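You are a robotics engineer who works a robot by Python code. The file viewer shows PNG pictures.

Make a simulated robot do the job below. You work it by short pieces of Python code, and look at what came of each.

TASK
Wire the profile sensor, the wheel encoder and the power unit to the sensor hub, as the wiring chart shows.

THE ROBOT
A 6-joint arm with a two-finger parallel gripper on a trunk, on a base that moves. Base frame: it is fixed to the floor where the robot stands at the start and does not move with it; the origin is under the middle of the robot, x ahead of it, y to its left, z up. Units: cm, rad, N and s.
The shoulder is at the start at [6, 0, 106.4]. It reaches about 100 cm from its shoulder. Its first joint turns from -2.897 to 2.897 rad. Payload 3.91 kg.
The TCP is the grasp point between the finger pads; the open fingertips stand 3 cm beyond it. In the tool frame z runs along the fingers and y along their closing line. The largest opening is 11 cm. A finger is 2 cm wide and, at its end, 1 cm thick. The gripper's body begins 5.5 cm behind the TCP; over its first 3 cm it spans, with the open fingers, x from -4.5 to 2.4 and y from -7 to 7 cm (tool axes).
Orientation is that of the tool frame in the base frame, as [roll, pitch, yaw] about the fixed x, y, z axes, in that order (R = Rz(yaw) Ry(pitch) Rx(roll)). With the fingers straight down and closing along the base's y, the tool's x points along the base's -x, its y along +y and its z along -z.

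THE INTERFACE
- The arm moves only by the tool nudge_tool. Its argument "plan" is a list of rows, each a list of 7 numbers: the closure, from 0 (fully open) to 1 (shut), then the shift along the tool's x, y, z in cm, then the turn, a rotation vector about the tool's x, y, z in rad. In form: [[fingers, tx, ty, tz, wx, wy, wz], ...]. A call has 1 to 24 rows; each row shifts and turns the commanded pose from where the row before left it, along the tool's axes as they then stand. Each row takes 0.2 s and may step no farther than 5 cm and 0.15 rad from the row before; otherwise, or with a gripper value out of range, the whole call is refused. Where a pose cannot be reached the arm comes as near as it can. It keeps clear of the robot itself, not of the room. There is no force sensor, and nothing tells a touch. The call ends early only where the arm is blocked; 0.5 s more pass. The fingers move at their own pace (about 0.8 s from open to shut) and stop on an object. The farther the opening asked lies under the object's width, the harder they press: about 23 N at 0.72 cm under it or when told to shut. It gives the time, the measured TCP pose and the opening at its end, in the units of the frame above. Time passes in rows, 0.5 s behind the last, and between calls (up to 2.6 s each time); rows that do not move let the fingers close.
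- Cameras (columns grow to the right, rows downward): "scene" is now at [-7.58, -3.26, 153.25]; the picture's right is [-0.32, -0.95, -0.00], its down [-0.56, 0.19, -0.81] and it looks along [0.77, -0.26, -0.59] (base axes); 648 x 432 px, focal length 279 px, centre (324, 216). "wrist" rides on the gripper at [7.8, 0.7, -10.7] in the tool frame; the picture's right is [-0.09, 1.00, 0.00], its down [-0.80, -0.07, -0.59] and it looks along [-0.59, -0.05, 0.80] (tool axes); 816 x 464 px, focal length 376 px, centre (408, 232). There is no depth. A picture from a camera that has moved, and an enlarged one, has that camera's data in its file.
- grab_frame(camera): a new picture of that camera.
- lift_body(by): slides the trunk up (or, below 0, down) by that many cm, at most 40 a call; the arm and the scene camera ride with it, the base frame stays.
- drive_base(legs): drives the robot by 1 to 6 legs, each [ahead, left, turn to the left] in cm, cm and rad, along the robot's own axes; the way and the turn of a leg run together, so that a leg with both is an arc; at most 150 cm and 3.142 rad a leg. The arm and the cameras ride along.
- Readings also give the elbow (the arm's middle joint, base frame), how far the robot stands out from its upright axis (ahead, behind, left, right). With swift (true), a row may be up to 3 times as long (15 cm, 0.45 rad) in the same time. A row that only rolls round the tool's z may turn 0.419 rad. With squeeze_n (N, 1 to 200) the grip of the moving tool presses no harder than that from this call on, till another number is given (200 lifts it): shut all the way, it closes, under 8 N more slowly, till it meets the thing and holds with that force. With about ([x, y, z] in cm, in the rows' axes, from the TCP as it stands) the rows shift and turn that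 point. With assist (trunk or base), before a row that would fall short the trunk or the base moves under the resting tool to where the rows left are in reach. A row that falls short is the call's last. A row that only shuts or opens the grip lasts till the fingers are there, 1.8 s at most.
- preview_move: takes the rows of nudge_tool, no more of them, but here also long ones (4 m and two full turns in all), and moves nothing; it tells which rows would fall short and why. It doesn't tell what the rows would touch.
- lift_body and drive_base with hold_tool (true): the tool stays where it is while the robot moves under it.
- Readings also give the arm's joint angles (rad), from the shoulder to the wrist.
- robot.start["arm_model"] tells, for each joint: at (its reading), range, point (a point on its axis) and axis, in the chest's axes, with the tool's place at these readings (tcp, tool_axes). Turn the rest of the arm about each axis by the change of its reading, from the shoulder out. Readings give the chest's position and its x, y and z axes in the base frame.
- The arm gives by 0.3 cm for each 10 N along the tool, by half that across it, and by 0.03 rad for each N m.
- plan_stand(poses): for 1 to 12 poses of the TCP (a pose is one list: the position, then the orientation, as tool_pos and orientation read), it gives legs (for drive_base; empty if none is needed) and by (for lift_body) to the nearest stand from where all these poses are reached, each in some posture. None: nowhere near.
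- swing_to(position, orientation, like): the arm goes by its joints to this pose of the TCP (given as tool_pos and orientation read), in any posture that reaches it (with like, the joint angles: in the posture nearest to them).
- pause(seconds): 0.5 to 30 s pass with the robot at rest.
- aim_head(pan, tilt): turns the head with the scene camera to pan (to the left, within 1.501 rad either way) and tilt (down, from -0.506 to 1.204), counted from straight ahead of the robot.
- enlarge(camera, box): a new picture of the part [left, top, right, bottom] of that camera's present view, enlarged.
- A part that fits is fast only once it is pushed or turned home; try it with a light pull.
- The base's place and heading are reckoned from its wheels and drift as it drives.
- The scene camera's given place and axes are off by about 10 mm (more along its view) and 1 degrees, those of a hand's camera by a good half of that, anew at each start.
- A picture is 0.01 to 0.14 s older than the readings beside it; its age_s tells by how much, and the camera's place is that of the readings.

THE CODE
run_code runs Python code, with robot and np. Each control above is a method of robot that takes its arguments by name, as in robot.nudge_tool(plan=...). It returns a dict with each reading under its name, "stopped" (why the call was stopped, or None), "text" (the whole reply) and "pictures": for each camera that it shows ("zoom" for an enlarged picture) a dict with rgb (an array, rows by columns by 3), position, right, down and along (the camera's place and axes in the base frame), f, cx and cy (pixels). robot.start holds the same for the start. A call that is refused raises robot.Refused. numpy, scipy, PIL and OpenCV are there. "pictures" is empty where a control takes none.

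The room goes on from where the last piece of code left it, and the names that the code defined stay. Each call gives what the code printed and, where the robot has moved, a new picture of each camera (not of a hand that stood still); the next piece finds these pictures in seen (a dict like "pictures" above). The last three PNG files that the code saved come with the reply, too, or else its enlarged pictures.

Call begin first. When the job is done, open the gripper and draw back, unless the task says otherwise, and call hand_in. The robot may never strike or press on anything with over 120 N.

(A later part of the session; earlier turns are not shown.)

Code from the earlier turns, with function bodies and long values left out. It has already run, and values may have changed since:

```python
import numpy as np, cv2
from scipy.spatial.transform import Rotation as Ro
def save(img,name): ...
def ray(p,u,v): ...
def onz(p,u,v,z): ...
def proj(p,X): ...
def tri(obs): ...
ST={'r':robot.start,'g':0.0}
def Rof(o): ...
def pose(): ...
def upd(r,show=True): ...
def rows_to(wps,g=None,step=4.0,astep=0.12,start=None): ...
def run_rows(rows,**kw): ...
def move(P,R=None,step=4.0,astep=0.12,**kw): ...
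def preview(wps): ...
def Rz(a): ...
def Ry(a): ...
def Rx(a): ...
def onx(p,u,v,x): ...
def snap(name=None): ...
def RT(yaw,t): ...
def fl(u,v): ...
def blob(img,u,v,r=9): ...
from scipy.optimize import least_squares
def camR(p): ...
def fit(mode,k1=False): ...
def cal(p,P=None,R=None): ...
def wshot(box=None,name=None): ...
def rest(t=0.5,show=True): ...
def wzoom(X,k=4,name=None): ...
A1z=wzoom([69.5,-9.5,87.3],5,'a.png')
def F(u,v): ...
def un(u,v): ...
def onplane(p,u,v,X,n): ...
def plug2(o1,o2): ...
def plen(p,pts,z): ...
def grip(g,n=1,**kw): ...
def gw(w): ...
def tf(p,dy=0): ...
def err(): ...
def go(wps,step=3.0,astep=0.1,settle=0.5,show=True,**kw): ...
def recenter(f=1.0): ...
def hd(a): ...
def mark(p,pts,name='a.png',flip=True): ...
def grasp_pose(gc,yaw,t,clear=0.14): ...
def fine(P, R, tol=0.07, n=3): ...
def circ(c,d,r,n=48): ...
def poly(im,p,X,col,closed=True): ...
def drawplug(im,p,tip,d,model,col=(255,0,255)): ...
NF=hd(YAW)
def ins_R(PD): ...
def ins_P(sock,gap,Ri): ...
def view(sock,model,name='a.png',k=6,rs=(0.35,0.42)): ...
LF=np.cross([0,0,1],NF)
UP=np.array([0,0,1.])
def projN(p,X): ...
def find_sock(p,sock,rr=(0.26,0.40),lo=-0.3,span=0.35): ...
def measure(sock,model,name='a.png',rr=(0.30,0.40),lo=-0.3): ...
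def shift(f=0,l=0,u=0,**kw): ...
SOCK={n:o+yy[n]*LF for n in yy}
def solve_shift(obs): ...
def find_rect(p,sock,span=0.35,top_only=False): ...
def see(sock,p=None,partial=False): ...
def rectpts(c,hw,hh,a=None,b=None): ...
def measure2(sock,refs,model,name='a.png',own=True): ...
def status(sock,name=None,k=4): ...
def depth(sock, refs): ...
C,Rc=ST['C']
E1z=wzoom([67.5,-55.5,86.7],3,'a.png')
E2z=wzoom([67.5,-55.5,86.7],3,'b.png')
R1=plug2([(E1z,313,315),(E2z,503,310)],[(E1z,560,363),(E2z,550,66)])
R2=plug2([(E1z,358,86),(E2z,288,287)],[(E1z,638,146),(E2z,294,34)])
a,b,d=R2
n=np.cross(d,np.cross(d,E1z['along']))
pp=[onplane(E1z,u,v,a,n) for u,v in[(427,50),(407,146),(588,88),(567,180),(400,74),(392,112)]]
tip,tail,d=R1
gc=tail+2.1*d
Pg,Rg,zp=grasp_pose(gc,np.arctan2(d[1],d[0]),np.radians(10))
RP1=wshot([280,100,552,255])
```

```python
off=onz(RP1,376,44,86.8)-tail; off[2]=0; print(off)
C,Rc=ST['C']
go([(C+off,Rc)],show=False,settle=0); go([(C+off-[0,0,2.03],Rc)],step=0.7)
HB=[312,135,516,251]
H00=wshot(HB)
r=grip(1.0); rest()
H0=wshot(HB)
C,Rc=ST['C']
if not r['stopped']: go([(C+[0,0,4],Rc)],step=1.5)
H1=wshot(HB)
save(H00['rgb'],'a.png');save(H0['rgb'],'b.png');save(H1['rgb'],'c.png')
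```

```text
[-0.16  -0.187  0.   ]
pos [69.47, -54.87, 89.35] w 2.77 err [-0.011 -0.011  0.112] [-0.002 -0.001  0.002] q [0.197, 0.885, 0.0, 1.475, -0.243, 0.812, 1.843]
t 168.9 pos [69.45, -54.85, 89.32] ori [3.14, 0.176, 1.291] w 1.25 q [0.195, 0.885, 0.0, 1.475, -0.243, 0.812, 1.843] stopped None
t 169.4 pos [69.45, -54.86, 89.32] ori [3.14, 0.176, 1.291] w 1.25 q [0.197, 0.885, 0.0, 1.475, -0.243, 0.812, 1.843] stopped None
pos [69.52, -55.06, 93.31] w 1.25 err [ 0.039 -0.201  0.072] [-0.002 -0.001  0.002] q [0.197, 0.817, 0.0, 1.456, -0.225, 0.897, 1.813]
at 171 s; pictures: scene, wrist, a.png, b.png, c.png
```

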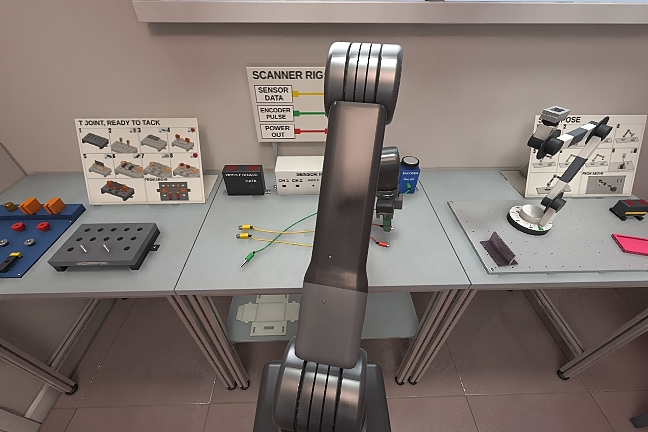

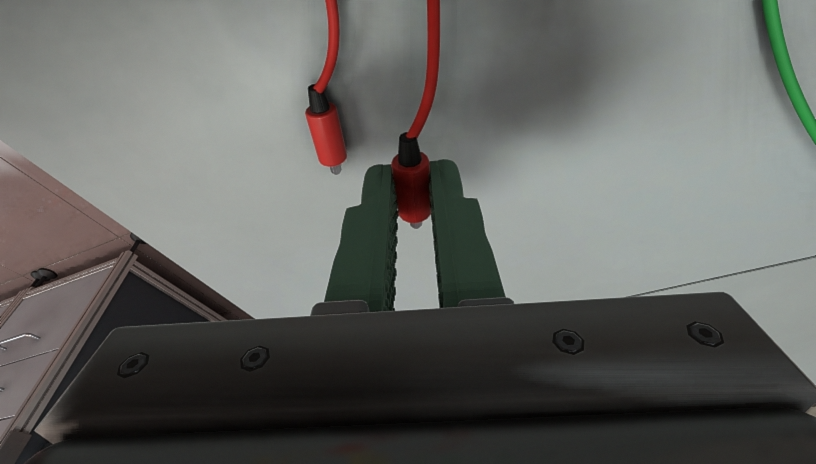

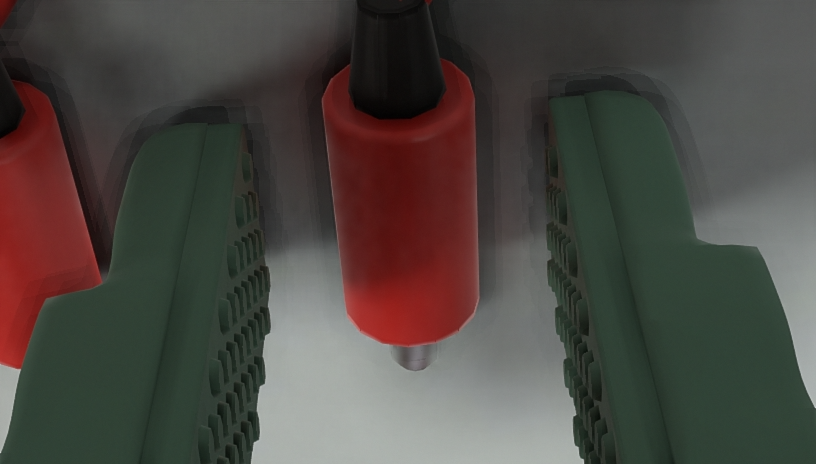

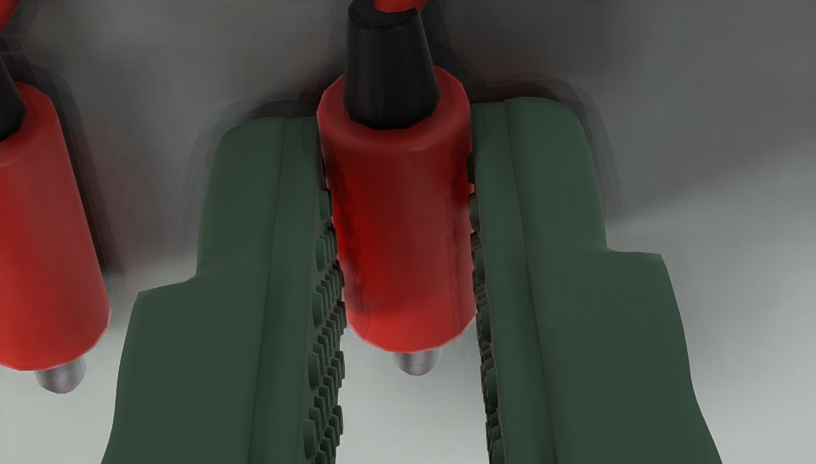

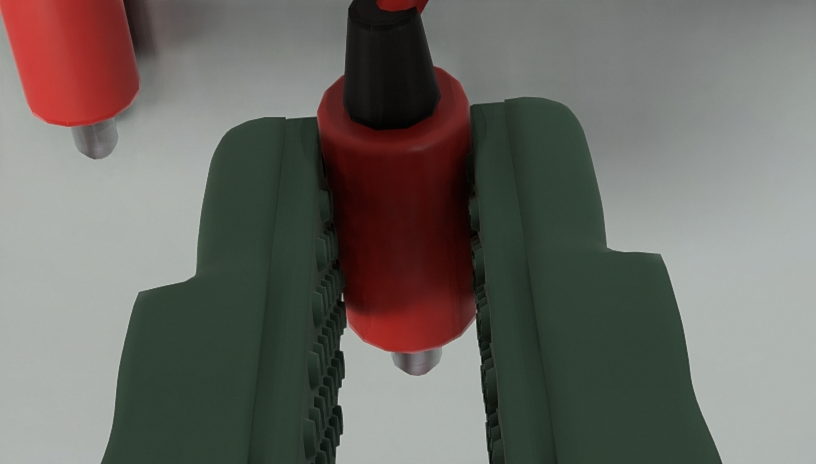

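```python
H2=wshot([312,120,516,236],'a.png')
def hull_edge_fit(p,feats,x0,prior=None):
    # feats: (s, r, kind, u, v); kind 'c' centre, 'b' lowest in picture, 'l'/'r' side extremes
    q=cal(p,np.zeros(3),np.eye(3))
    def mk(x): 
        d=np.array([-np.cos(x[3])*np.cos(x[4]),np.sin(x[4]),np.sin(x[3])*np.cos(x[4])]); return x[:3],d
    def res(x):
        tip,d=mk(x); r=[]
        for s_,r_,k,u,v in feats:
            c=tip-s_*d
            if k=='c': r+=list(proj(q,c)-[u,v]); continue
            U,W=projN(q,circ(c,d,r_,360))
            if k=='b': r.append(W.max()-v)
            if k=='l': r.append(U.min()-u)
            if k=='r': r.append(U.max()-u)
        if prior is not None: r.append((x[3]-prior[0])/prior[1])
        return np.array(r)
    s=least_squares(res,x0); sd=np.sqrt(np.diag(np.linalg.inv(s.jac.T@s.jac)))
    print('x',np.round(s.x,3),'sd',np.round(sd,3),'res',np.round(s.fun,1)); return mk(s.x)
for rb in(0.725,0.75):
    f0=[(3.55,rb,'l',322,0),(3.55,rb,'r',475,0),(0.95,rb,'l',346,0),(0.95,rb,'r',479,0),(0.95,rb,'b',0,346),(4.55,0,'c',391,-2)]
    t_,d_=hull_edge_fit(H00,f0,[-2.3,0,3,0.17,0],(0.175,0.01)); print(rb,'world',H00['P']+H00['R']@t_,H00['R']@d_)
    f1=[(3.55,rb,'l',317,0),(3.55,rb,'r',470,0),(0.95,rb,'l',344,0),(0.95,rb,'r',477,0),(0.95,rb,'b',0,351),(4.55,0,'c',386,9)]
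    t_,d_=hull_edge_fit(H1,f1,[-2.3,0,3,0.17,0],(0.175,0.03)); print(rb,'world',H0['P']+H0['R']@t_,H0['R']@d_)
```

```text
x [-2.265 -0.018  3.293  0.158 -0.017] sd [0.037 0.01  0.049 0.008 0.003] res [-1.2  0.6 -1.7  1.9 -1.1  0.4  1.  -1.7]
0.725 world [ 68.683 -57.564  86.504] [-0.292 -0.956  0.018]
x [-2.423 -0.042  3.396  0.149 -0.009] sd [0.054 0.01  0.056 0.014 0.003] res [ 0.5 -0.1 -1.1  0.9 -0.2 -0.2  0.2 -0.9]
0.725 world [ 68.591 -57.714  86.401] [-0.284 -0.958  0.027]
x [-2.397 -0.022  3.497  0.143 -0.016] sd [0.037 0.01  0.049 0.009 0.003] res [-2.3  1.7 -3.   3.2 -2.2  0.4  1.9 -3.2]
0.75 world [ 68.633 -57.722  86.326] [-0.292 -0.956  0.033]
x [-2.643 -0.052  3.651  0.105 -0.008] sd [0.053 0.01  0.055 0.016 0.003] res [ 0.2  0.1 -1.8  1.7 -0.7 -0.2  0.6 -2.3]
0.75 world [ 68.51  -57.963  86.188] [-0.283 -0.957  0.071]
at 171 s; pictures: a.png
```

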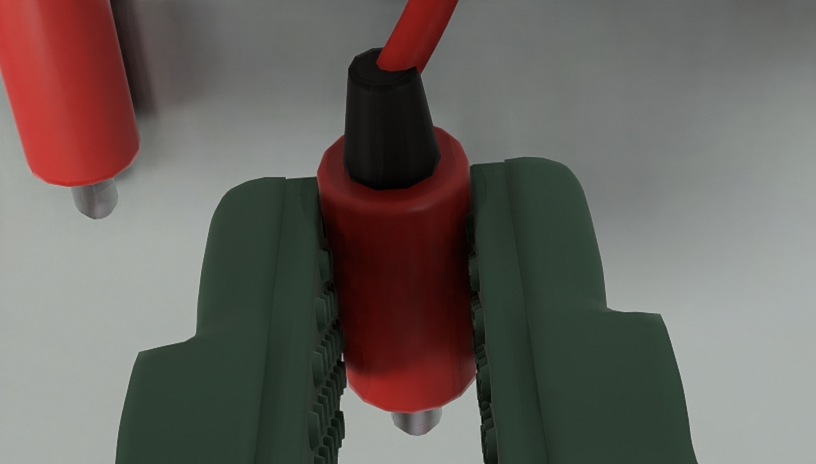

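```python
rb=0.70
f0=[(3.55,rb,'l',322,0),(3.55,rb,'r',475,0),(0.95,rb,'l',346,0),(0.95,rb,'r',479,0),(0.95,rb,'b',0,346),(4.55,0,'c',391,-2)]
t_,d_=hull_edge_fit(H00,f0,[-2.3,0,3,0.17,0],(0.175,0.01)); print(rb,'world',H00['P']+H00['R']@t_,H00['R']@d_)
f1=[(3.55,rb,'l',317,0),(3.55,rb,'r',470,0),(0.95,rb,'l',344,0),(0.95,rb,'r',477,0),(0.95,rb,'b',0,411),(4.55,0,'c',385,66)]
t_,d_=hull_edge_fit(H2,f1,[-2.3,0,3,0.17,0],(0.185,0.015)); print(rb,'world',H0['P']+H0['R']@t_,H0['R']@d_)
PT,PD=t_,d_
RED=[(0,0.12),(0.28,0.275),(0.95,0.7),(3.55,0.7),(4.55,0.3)]
im=H2['rgb'].copy(); drawplug(im,cal(H2,np.zeros(3),np.eye(3)),PT,PD,RED); save(im,'b.png')
Ri=ins_R(PD); print(Ro.from_matrix(Ri).as_euler('xyz'))
go([([75,-51,95],RT(-1.0,0.175)),(ins_P('v24',6,Ri)+[0,0,1],Ri)],step=1.5,astep=0.07)
go([(ins_P('v24',1.5,Ri),Ri)],step=1)
g,l,u=measure2('v24',['ch2','out'],RED)
```

```text
x [-2.127 -0.012  3.084  0.174 -0.018] sd [0.038 0.01  0.049 0.008 0.003] res [-0.  -0.5 -0.5  0.7 -0.1  0.4  0.1 -0.1]
0.7 world [ 68.735 -57.4    86.686] [-0.293 -0.956  0.002]
x [-2.164 -0.029  3.071  0.184 -0.009] sd [0.045 0.01  0.052 0.01  0.003] res [ 0.1 -0.4 -0.5  0.5 -0.1  0.2  0.1 -0.1]
0.7 world [ 68.69  -57.418  86.675] [-0.284 -0.959 -0.008]
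[-3.142  0.184 -3.09 ]
pos [83.65, -42.52, 94.12] w 1.26 err [ 0.082 -0.144 -0.129] [-0.004  0.003 -0.001] q [0.021, 0.929, 0.0, 1.145, 0.007, 0.885, -0.059]
pos [88.11, -42.45, 93.19] w 1.25 err [ 0.046 -0.267 -0.059] [-0.004  0.003 -0.001] q [0.021, 1.03, 0.0, 0.963, 0.007, 0.965, -0.059]
scores [np.float64(0.82), np.float64(0.73), np.float64(1.0)] res [ 3.   0.3 -1.2 -0.3 -1.8  0. ] dl [ 0.01  -0.027  0.061] | gap 1.463 need left 0.307 up 0.005 | axis left -0.0006 up -0.0028
at 181 s; pictures: scene, wrist, b.png, a.png
```

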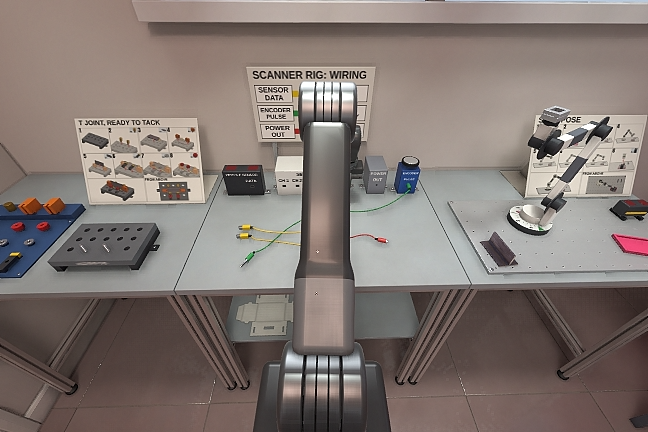

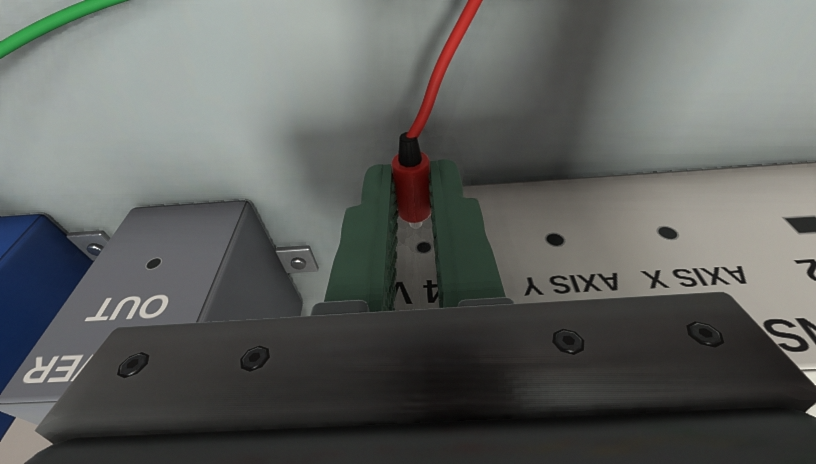

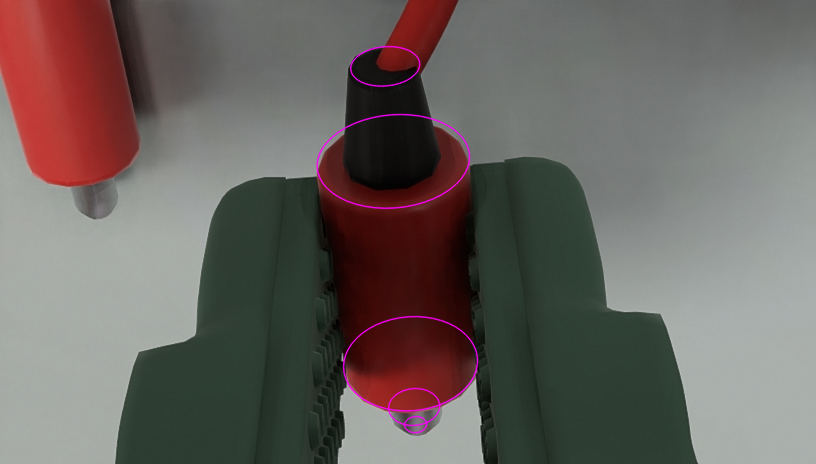

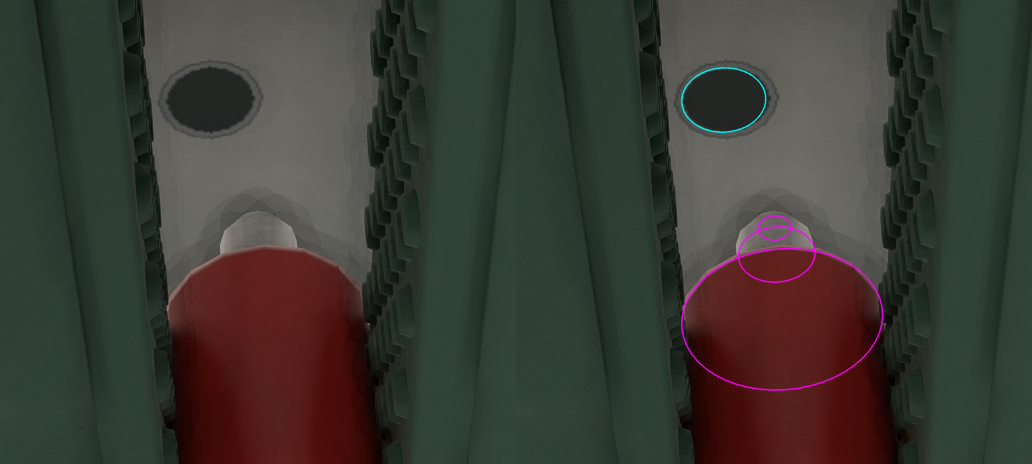

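```python
RED=[(0,0.15),(0.15,0.275),(0.95,0.7),(3.55,0.7),(4.55,0.3)]
refs=['ax','out']
shift(g-0.8,l,u); g,l,u=measure2('v24',refs,RED,'a.png')
shift(g-0.35,l,u); g,l,u=measure2('v24',refs,RED,'b.png')
shift(g-0.1,0.7*l,0.7*u); g,l,u=measure2('v24',refs,RED,'c.png')
```

```text
pos [88.79, -42.06, 93.23] w 1.25 err [ 0.076 -0.212 -0.025] [-0.004  0.003 -0.001] q [0.014, 1.044, 0.0, 0.935, 0.005, 0.977, -0.051]
scores [np.float64(0.95), np.float64(1.0), np.float64(1.0)] res [ 2.2  0.5 -1.1  0.1 -1.1 -0.5] dl [ 0.019  0.058 -0.047] | gap 0.755 need left -0.138 up 0.073 | axis left -0.0006 up -0.0028
pos [89.03, -42.04, 93.26] w 1.25 err [-0.095 -0.071 -0.068] [-0.004  0.002  0.   ] q [0.016, 1.049, 0.0, 0.922, 0.005, 0.988, -0.052]
scores [np.float64(0.96), np.float64(0.99), np.float64(1.0)] res [ 2.4  0.6 -1.2  0.8 -1.2 -1.5] dl [ 0.072 -0.075  0.034] | gap 0.465 need left -0.016 up -0.040 | axis left 0.0004 up -0.0018
pos [89.39, -42.13, 93.26] w 1.25 err [-0.1   -0.166 -0.04 ] [-0.004  0.002  0.   ] q [0.016, 1.058, 0.0, 0.906, 0.005, 0.995, -0.052]
scores [np.float64(0.98), np.float64(0.99), np.float64(1.0)] res [ 3.1  0.2 -1.5  1.1 -1.6 -1.3] dl [ 0.044  0.004 -0.025] | gap 0.133 need left 0.010 up 0.019 | axis left 0.0004 up -0.0018
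at 184 s; pictures: scene, wrist, a.png, b.png, c.png
```

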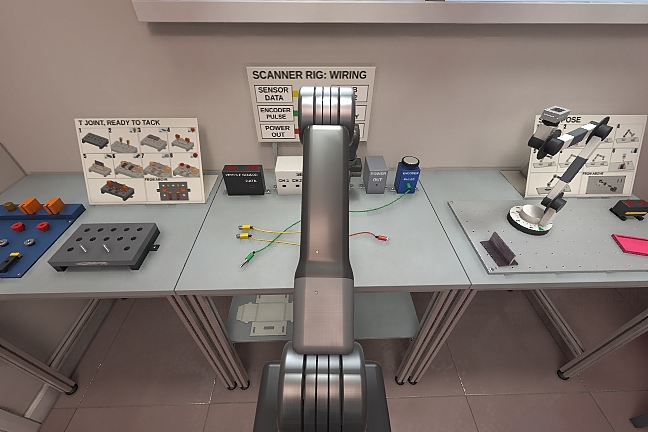

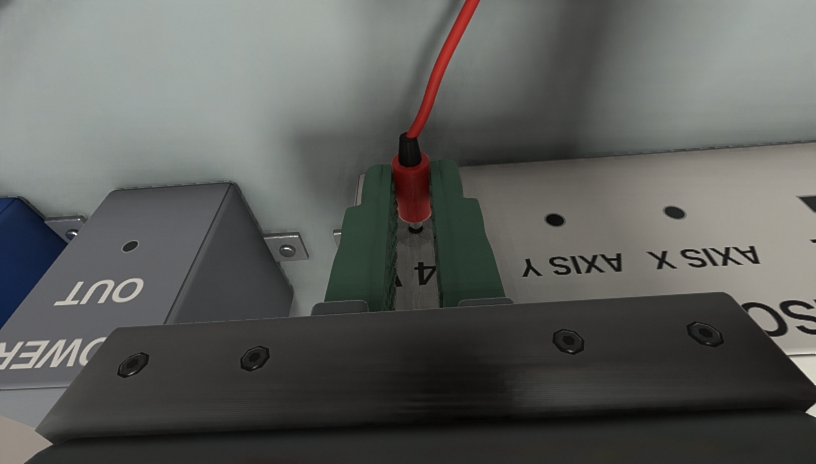

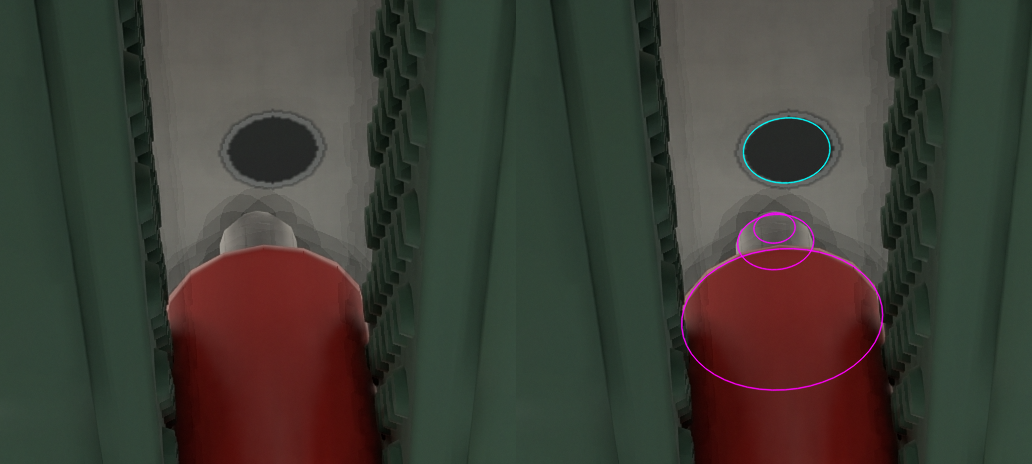

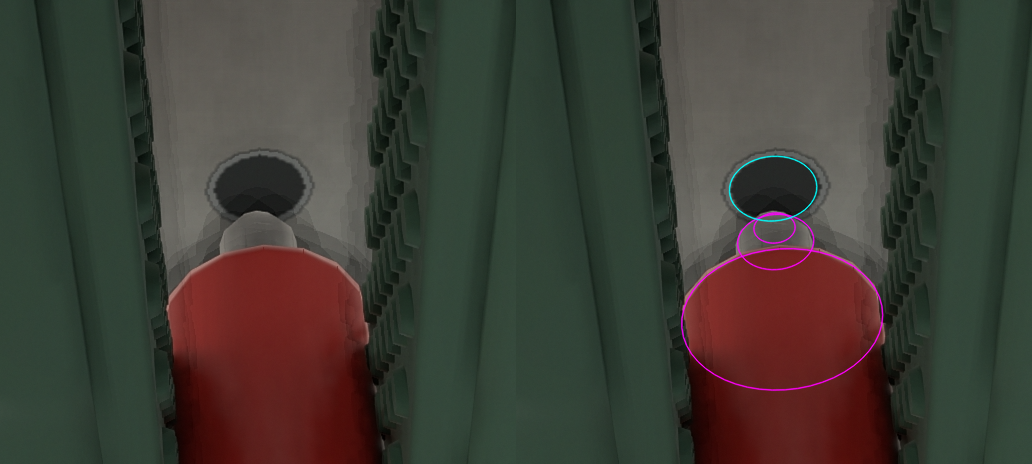

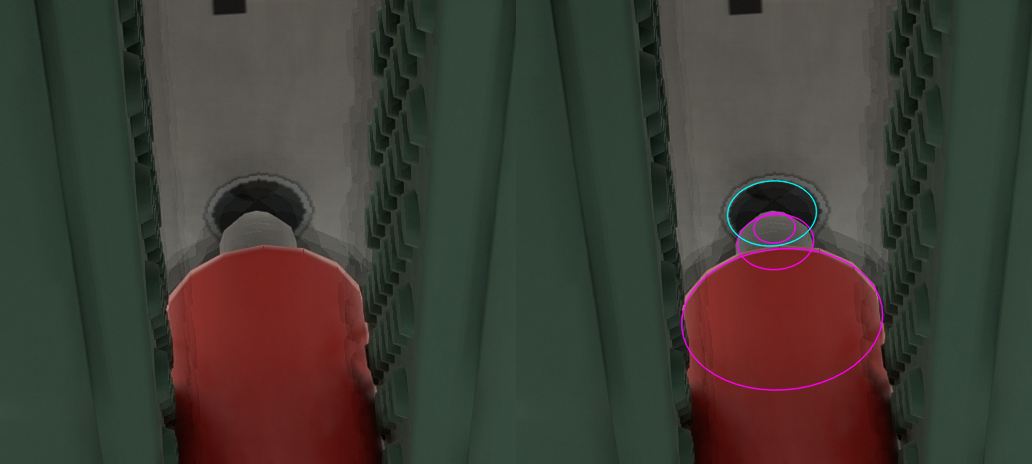

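```python
shift(0.25,0,0,step=0.25); g,l,u=measure2('v24',refs,RED,'a.png',own=False)
shift(0.25,0,0,step=0.25); g,l,u=measure2('v24',refs,RED,'b.png',own=False)
```

```text
pos [89.66, -42.13, 93.02] w 1.25 err [-0.079 -0.177 -0.28 ] [-0.006  0.006 -0.001] q [0.016, 1.066, 0.0, 0.888, 0.002, 1.005, -0.049]
scores [np.float64(0.99), np.float64(1.0)] res [ 0.1  2.3 -0.1 -2.5] dl [ 0.105 -0.008  0.155] | gap -0.184 need left 0.045 up 0.092 | axis left -0.0009 up -0.0067
pos [89.93, -42.19, 93.1] w 1.25 err [-0.059 -0.248 -0.2  ] [-0.006  0.007 -0.001] q [0.016, 1.072, 0.0, 0.876, 0.002, 1.014, -0.049]
scores [np.float64(0.99), np.float64(1.0)] res [ 0.1  2.3 -0.2 -2.5] dl [0.005 0.062 0.074] | gap -0.352 need left 0.043 up 0.096 | axis left -0.0009 up -0.0077
at 187 s; pictures: scene, wrist, a.png, b.png
```

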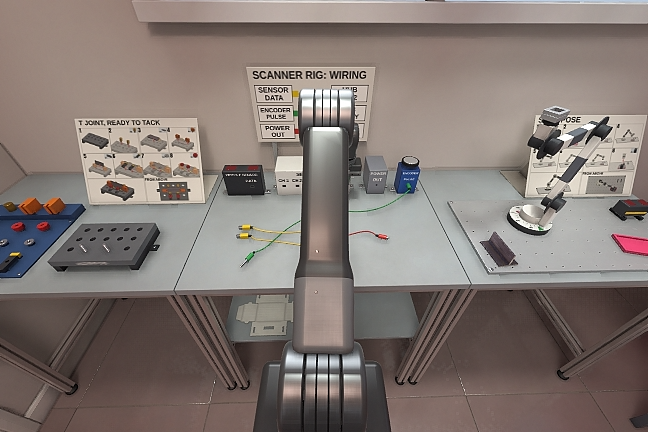

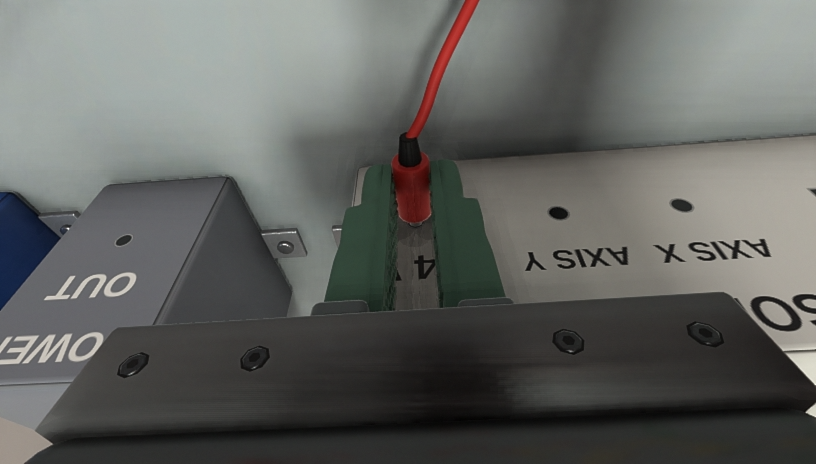

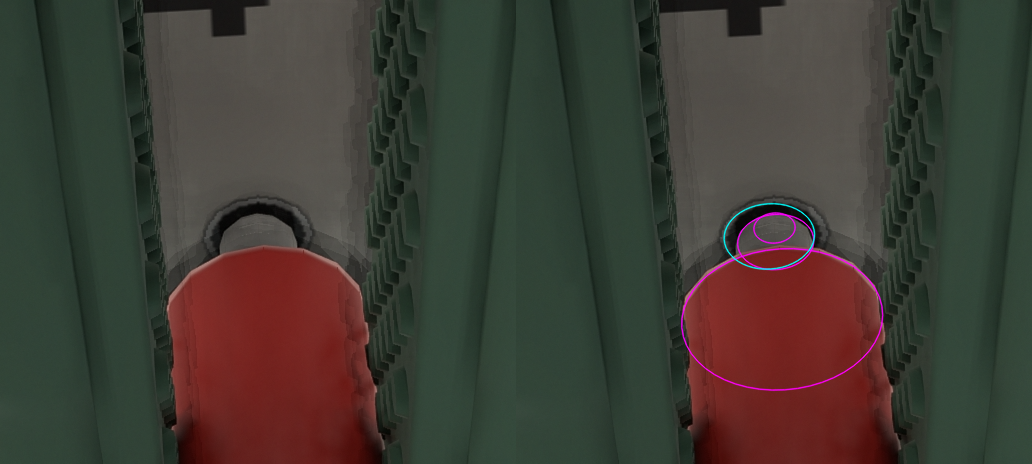

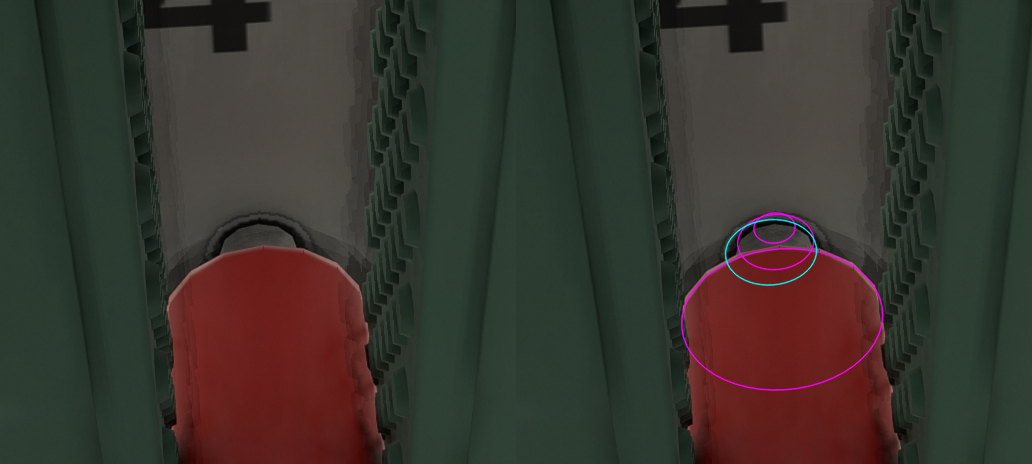

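```python
def track(sock,refs):
    P,R=pose(); ob=[see(n) for n in refs]
    dl,rs=solve_shift([o[:3] for o in ob]); e=SOCK[sock]-dl-(P+R@PT); C,Rc=ST['C']; ec=SOCK[sock]-(C+Rc@PT)
    print(f'gap {e@NF:.3f} left {e@LF:.3f} up {e@UP:.3f} | cmd gap {ec@NF:.2f} | pitch',ST['r']['orientation'][1],'w',ST['r']['grip_width'],[round(float(o[3]),2) for o in ob])
    return e@NF
def handpic(): return wshot([312,125,516,241])['rgb'][::-1,::-1][:,230:-230]
ims=[]; g0=track('v24',refs)
for i in range(6):
    r=shift(0.22,0,-0.03 if i==0 else 0,step=0.25,show=False); g1=track('v24',refs); ims.append(handpic())
    if r['stopped'] or (g0-g1<0.05 and g1<-0.8): break
    g0=g1
save(np.hstack(ims),'a.png')
```

```text
gap -0.352 left 0.043 up 0.096 | cmd gap -0.43 | pitch 0.176 w 1.25 [0.99, 1.0]
gap -0.501 left 0.033 up 0.097 | cmd gap -0.65 | pitch 0.172 w 1.25 [0.99, 1.0]
gap -0.625 left 0.036 up 0.104 | cmd gap -0.87 | pitch 0.17 w 1.25 [0.99, 1.0]
gap -0.864 left 0.012 up 0.104 | cmd gap -1.09 | pitch 0.174 w 1.25 [0.99, 0.99]
gap -1.035 left 0.058 up 0.100 | cmd gap -1.31 | pitch 0.171 w 1.25 [0.98, 1.0]
gap -1.045 left 0.032 up 0.108 | cmd gap -1.53 | pitch 0.168 w 1.25 [0.98, 0.99]
at 192 s; pictures: scene, wrist, a.png
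```

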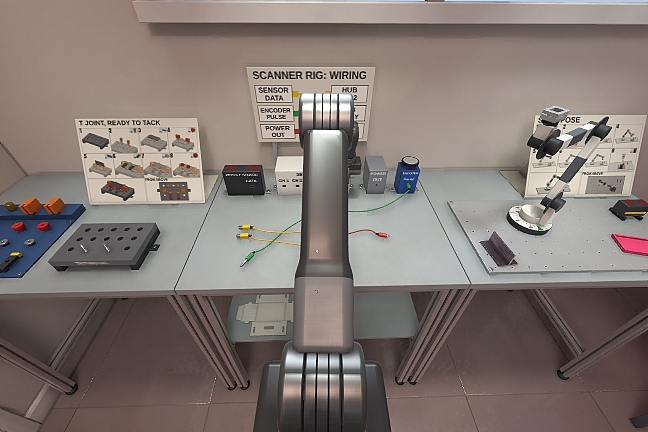

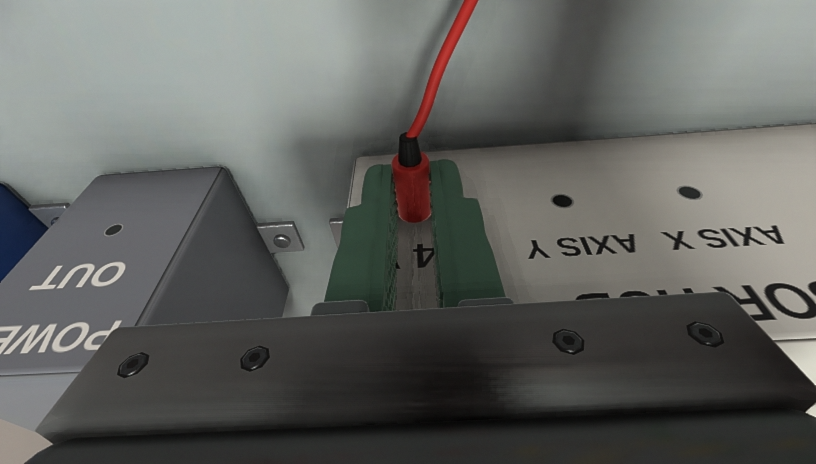

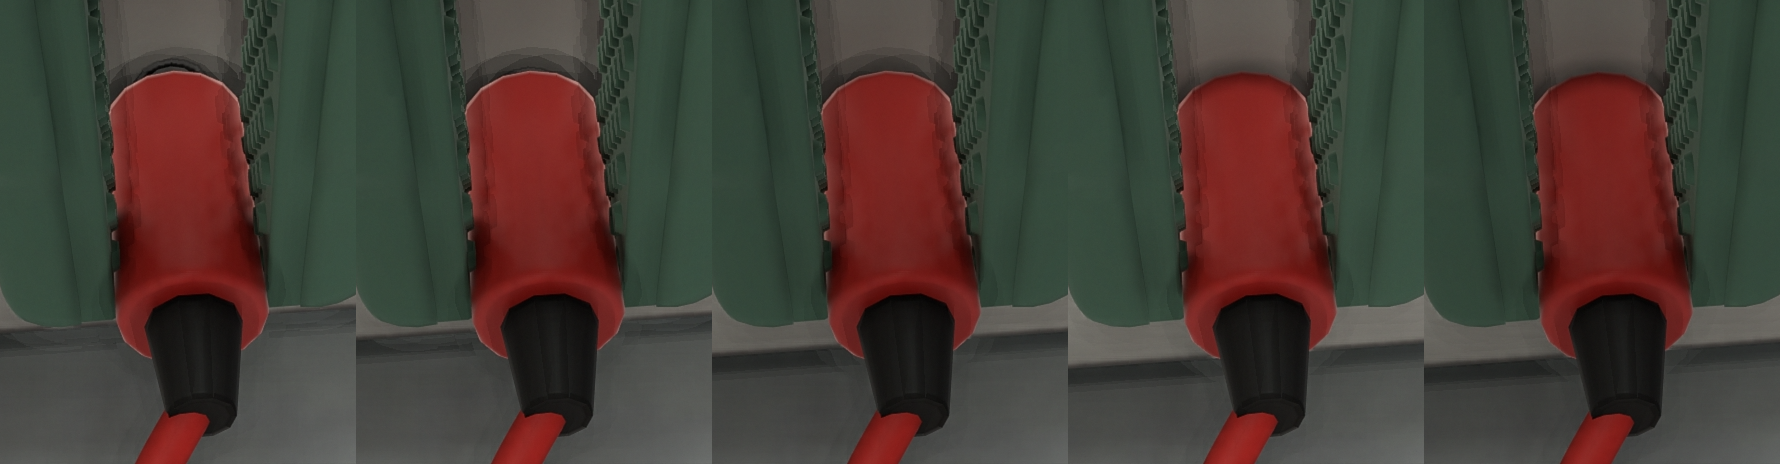

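```python
def pulltest_release(sock,refs,back,w=3.0):
    shift(-back,0,0,step=0.25,show=False); track(sock,refs)
    shift(-0.18,0,0,step=0.25,show=False); g=track(sock,refs)
    shift(0.45,0,0,step=0.25,show=False); track(sock,refs)
    shift(-0.22,0,0,step=0.25,show=False); track(sock,refs)
    grip(gw(w))
    C,Rc=ST['C']; p=wshot([312,125,516,241],'a.png')
    go([(C-1.0*NF+[0,0,2.5],Rc),(C-5*NF+[0,0,7],Rc)],step=1.5)
pulltest_release('v24',refs,0.45)
go([([72,-36,112],RT(0,-0.15))])
O1=wshot(); save(O1['rgb'][::-1,::-1],'b.png')
```

```text
gap -1.046 left 0.029 up 0.098 | cmd gap -1.08 | pitch 0.179 w 1.25 [0.99, 0.99]
gap -1.050 left 0.034 up 0.102 | cmd gap -0.90 | pitch 0.183 w 1.25 [0.99, 1.0]
gap -1.047 left 0.041 up 0.104 | cmd gap -1.35 | pitch 0.171 w 1.25 [0.98, 1.0]
gap -1.054 left 0.021 up 0.106 | cmd gap -1.13 | pitch 0.181 w 1.25 [0.98, 0.99]
t 197.4 pos [90.69, -41.75, 93.1] ori [-3.141, 0.182, -3.096] w 2.97 q [0.014, 1.086, 0.0, 0.85, 0.01, 1.025, -0.049] stopped None
pos [85.78, -42.19, 99.88] w 2.97 err [ 0.087 -0.063 -0.39 ] [ 0.     0.002 -0.006] q [0.019, 0.897, 0.0, 1.016, 0.01, 1.045, -0.054]
pos [72.26, -35.98, 111.67] w 2.97 err [ 0.26  0.02 -0.33] [-0.008  0.     0.001] q [-0.098, 0.625, 0.0, 1.147, 0.01, 1.517, 0.113]
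at 202 s; pictures: scene, wrist, a.png, b.png
```

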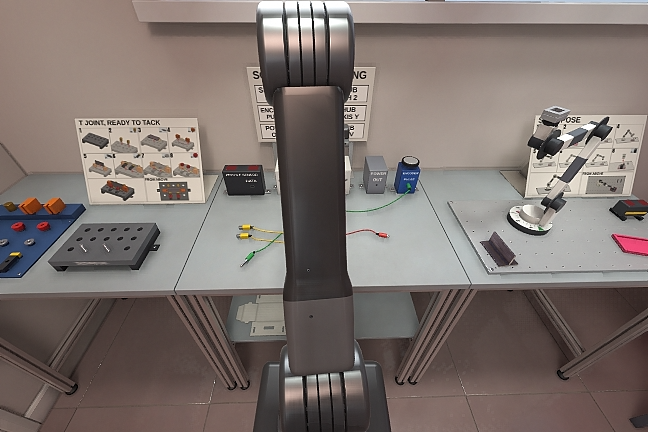

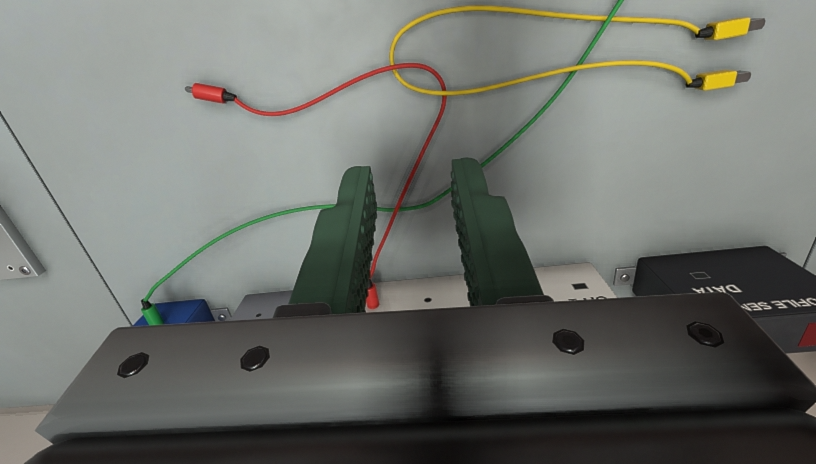

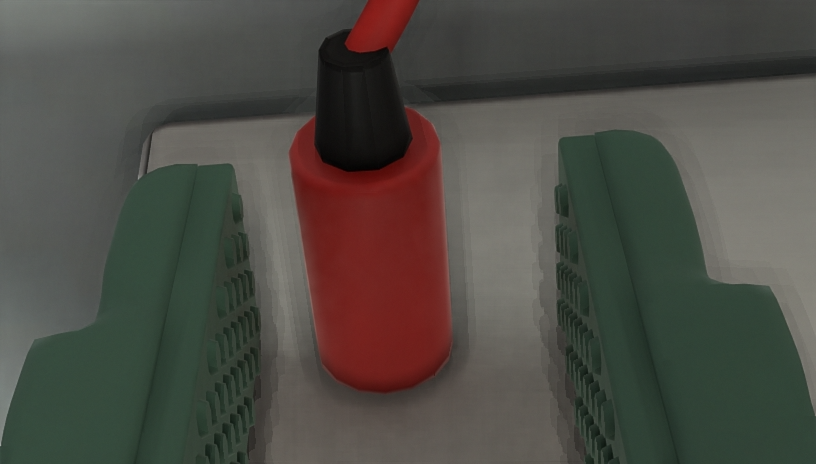

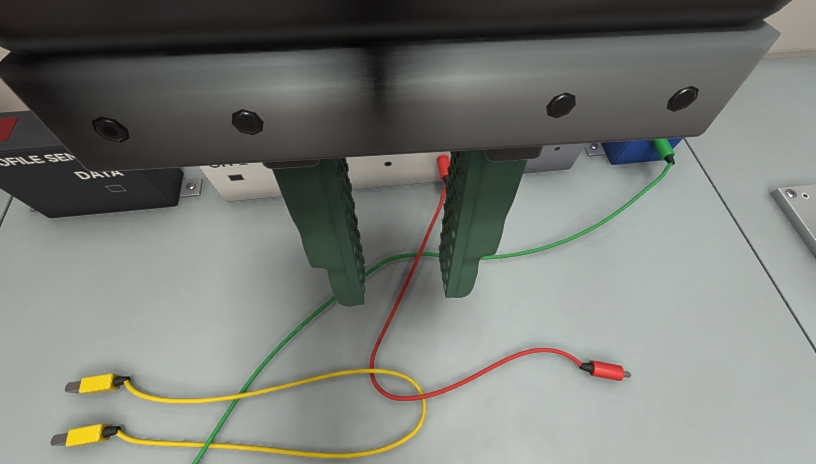

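```python
C,Rc=ST['C']; ST['C']=(C+[0.15,0.0,-0.3],Ro.from_rotvec([-0.004,0.001,-0.001]).as_matrix()@Rc)
a=onz(A1z,157,185,87.8);b=onz(A1z,195,353,87.55);print(a,b,np.arctan2(*(b-a)[[1,0]]))
yw=np.arctan2(*(b-a)[[1,0]]); gc=(a+b)/2; gc[2]=86.95
Pg,Rg,zp=grasp_pose(gc,yw,0.0,clear=0.45)
go([([72,-20,104],RT(0.8,0)),(Pg+[0,0,3],Rg)])
fine(Pg+[0,0,3],Rg,tol=0.1,n=1)
YP=wshot([280,80,552,235]); mark(YP,[a,b],flip=False)
```

```text
[ 72.387 -10.705  87.8  ] [72.267 -8.101 87.55 ] 1.6165995463697371
pos [72.18, -9.04, 92.81] w 2.97 err [-0.14   0.213  0.36 ] [ 0.002  0.004 -0.003] q [-0.557, 0.911, 0.0, 1.215, 0.003, 1.016, -1.038]
fine [72.44 -9.3  92.57] [ 0.12  -0.047  0.12 ] [ 0.001 -0.005  0.005]
at 208 s; pictures: scene, wrist, a.png
```

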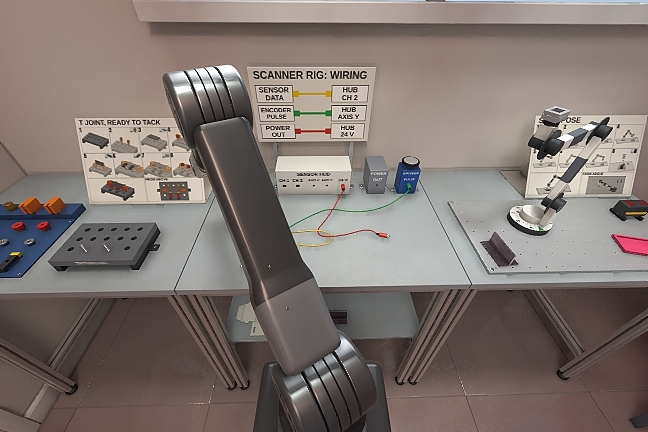

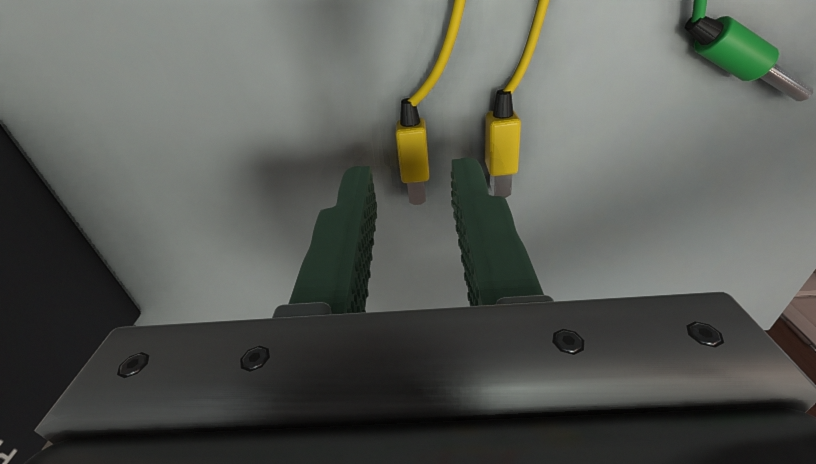

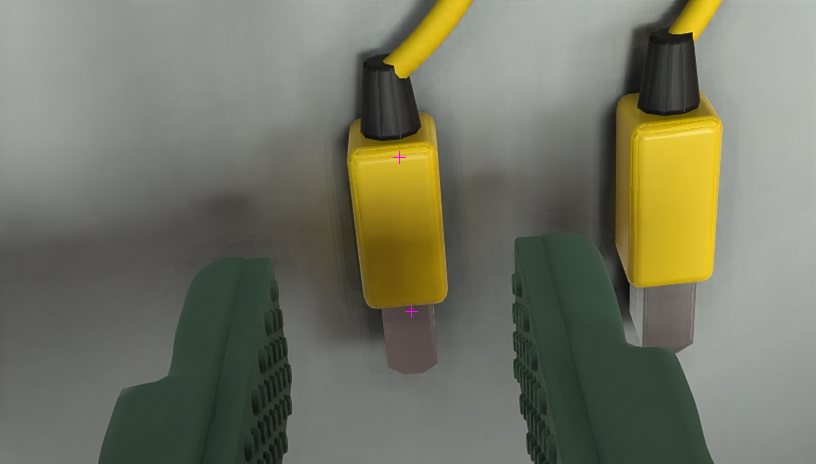

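```python
C,Rc=ST['C']
go([(C-[0,0,3.0],Rc)],step=1.0)
r=grip(1.0); rest()
YH=wshot([312,120,516,236],'a.png')
if not r['stopped']:
    go([([72.5,-11,95],None),([73,-18,103],RT(1.1,0)),([74,-31,109],RT(0.3,0)),([74,-45,109],RT(-0.6,0)),([74,-57,102],RT(-1.3,0)),([74,-63.5,94],RT(-1.571,0))],step=2.0,astep=0.08)
wshot([312,120,516,236],'b.png')
z=robot.enlarge(camera='scene',box=[215,150,425,290])['pictures']['zoom']; save(z['rgb'],'c.png')
```

```text
pos [72.29, -9.32, 89.58] w 2.97 err [-0.142  0.103  0.418] [ 0.002 -0.002  0.003] q [-0.553, 0.96, 0.0, 1.232, -0.002, 0.942, -1.049]
t 209.9 pos [72.28, -9.33, 89.59] ori [-3.138, 0.0, -1.52] w 1.2 q [-0.553, 0.962, 0.0, 1.232, -0.002, 0.944, -1.049] stopped None
t 210.4 pos [72.28, -9.33, 89.59] ori [-3.138, 0.0, -1.52] w 1.2 q [-0.553, 0.962, 0.0, 1.232, -0.002, 0.944, -1.049] stopped None
pos [74.06, -63.3, 94.13] w 1.2 err [0.06 0.2  0.13] [0.002 0.001 0.005] q [0.377, 0.932, 0.0, 1.131, 0.003, 1.079, 1.204]
at 223 s; pictures: scene, wrist, a.png, b.png, c.png
```

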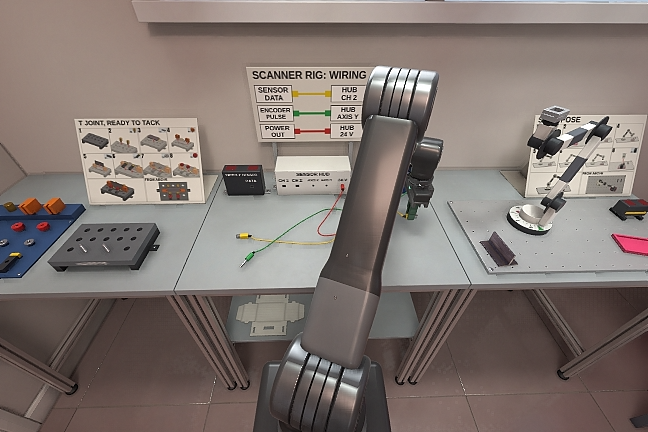

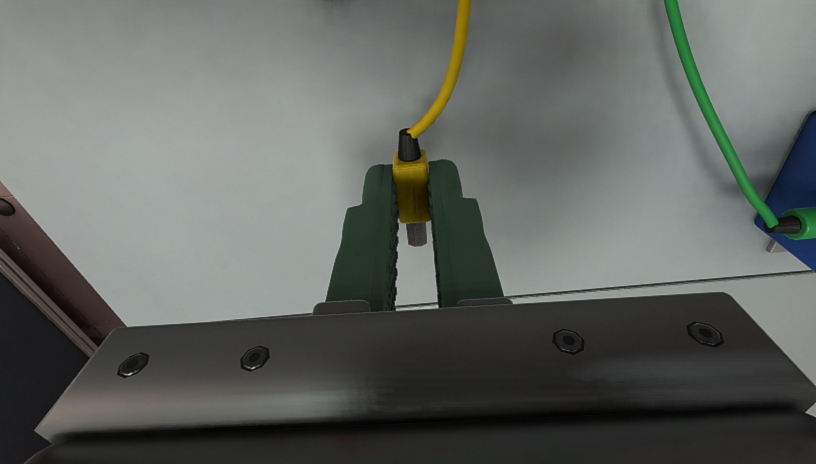

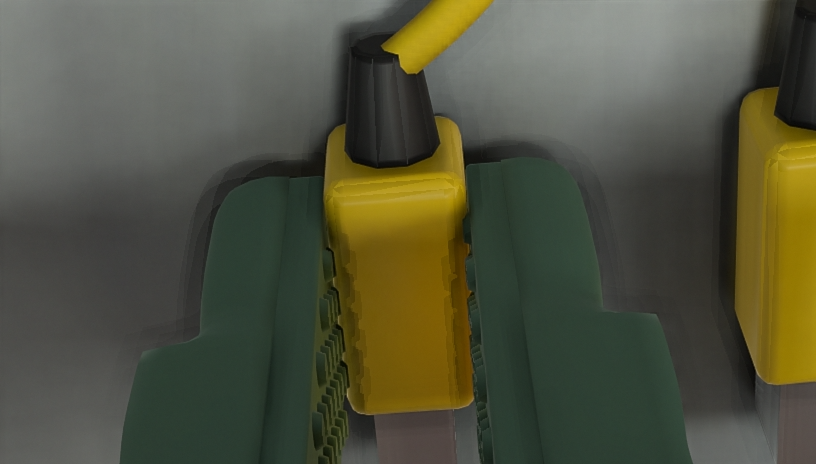

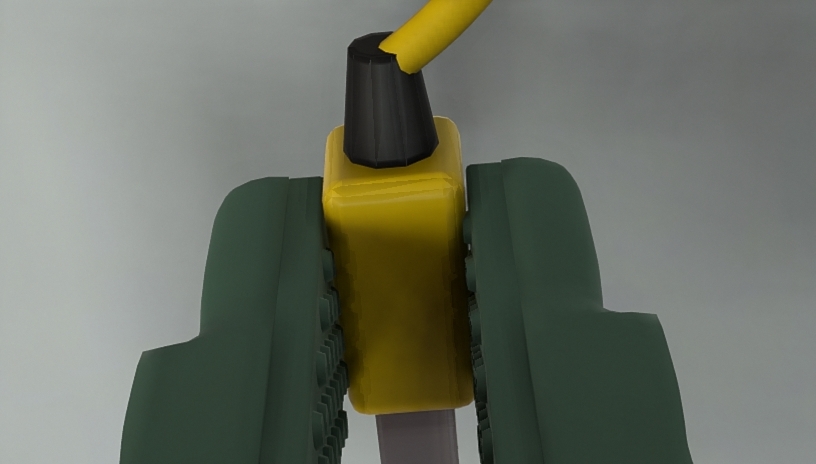

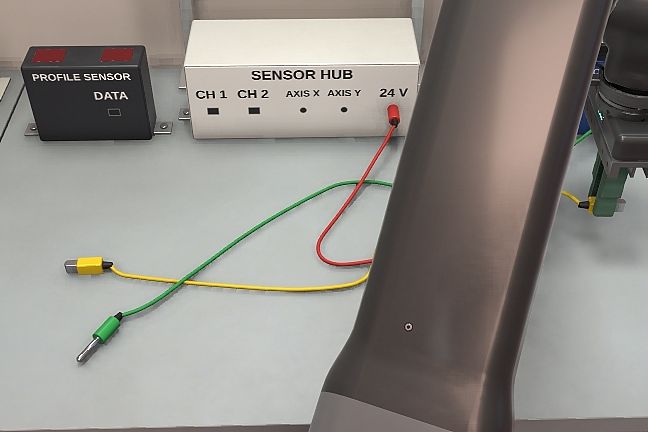

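```python
C,Rc=ST['C']; ST['C']=(C+[0.03,0.12,0.12],Ro.from_rotvec([0.002,0,0.003]).as_matrix()@Rc)
go([([74,-63.5,89.9],RT(-1.571,0))],step=1.2)
fine(np.array([74,-63.5,89.58]),RT(-1.571,0),tol=0.1,n=2)
grip(gw(5.0))
C,Rc=ST['C']
go([(C+[-1.4,0,0.45],Rc)],step=0.7)
YQ=wshot([280,100,552,255],'a.png')
```

```text
pos [73.96, -63.33, 89.85] w 1.2 err [-0.04  0.17 -0.05] [ 0.004  0.004 -0.005] q [0.379, 0.993, 0.0, 1.147, 0.003, 1.004, 1.211]
fine [ 73.97 -63.51  89.69] [-0.03 -0.01  0.11] [-0.004  0.005  0.006]
t 226.9 pos [73.99, -63.49, 89.69] ori [-3.137, 0.002, 1.575] w 5.01 q [0.379, 0.998, 0.0, 1.147, -0.003, 0.997, 1.208] stopped None
pos [72.69, -63.57, 90.03] w 5.01 err [ 0.138  0.034 -0.   ] [-0.002  0.005 -0.   ] q [0.389, 0.97, 0.0, 1.19, -0.003, 0.981, 1.197]
at 228 s; pictures: scene, wrist, a.png
```

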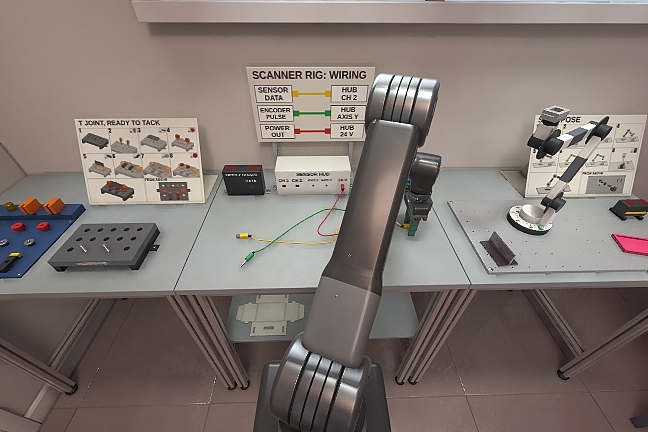

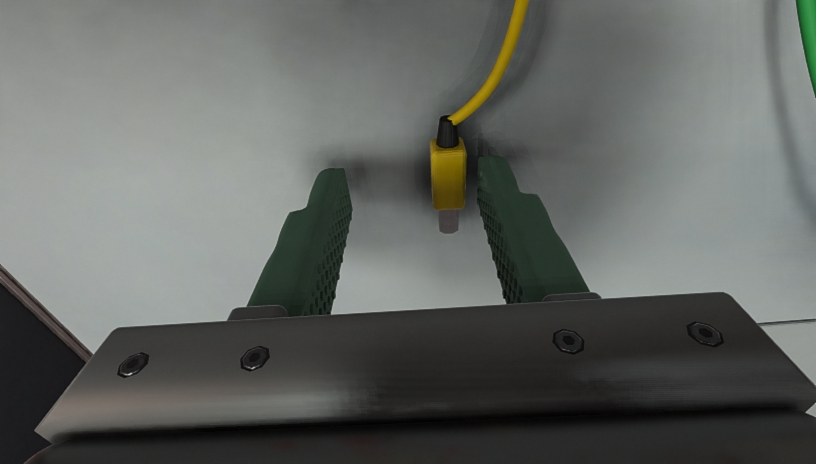

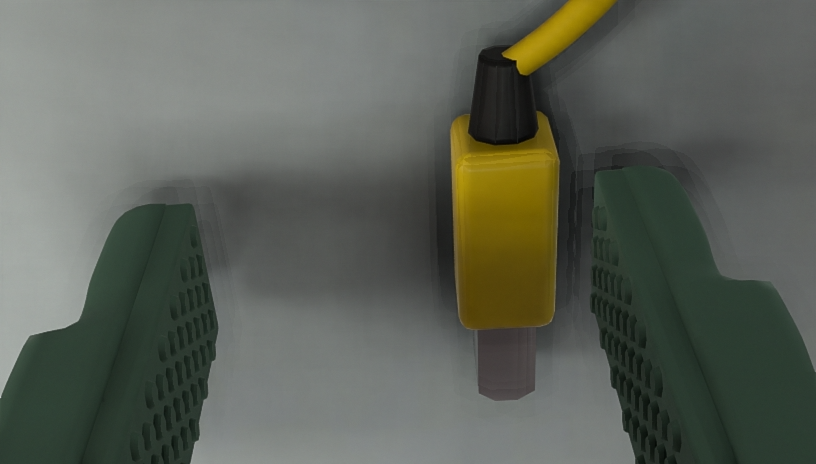

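```python
C,Rc=ST['C']
go([(C+[-0.45,0,0.1],Rc),(C+[-0.73,0,0.34],Rc),(C+[-1.05,0,0.52],Rc)],step=0.15)
wshot([280,100,552,255],'a.png')
go([(C+[-1.43,0,0.64],Rc),(C+[-1.9,0,0.67],Rc)],step=0.15)
wshot([280,100,552,255],'b.png')
```

```text
pos [71.47, -63.56, 90.62] w 5.01 err [-0.032  0.044  0.07 ] [-0.002  0.005 -0.   ] q [0.396, 0.942, 0.0, 1.23, -0.003, 0.969, 1.192]
pos [70.69, -63.67, 90.73] w 5.01 err [ 0.038 -0.066  0.03 ] [-0.002  0.005 -0.   ] q [0.401, 0.929, 0.0, 1.257, -0.003, 0.958, 1.187]
at 234 s; pictures: scene, wrist, a.png, b.png
```

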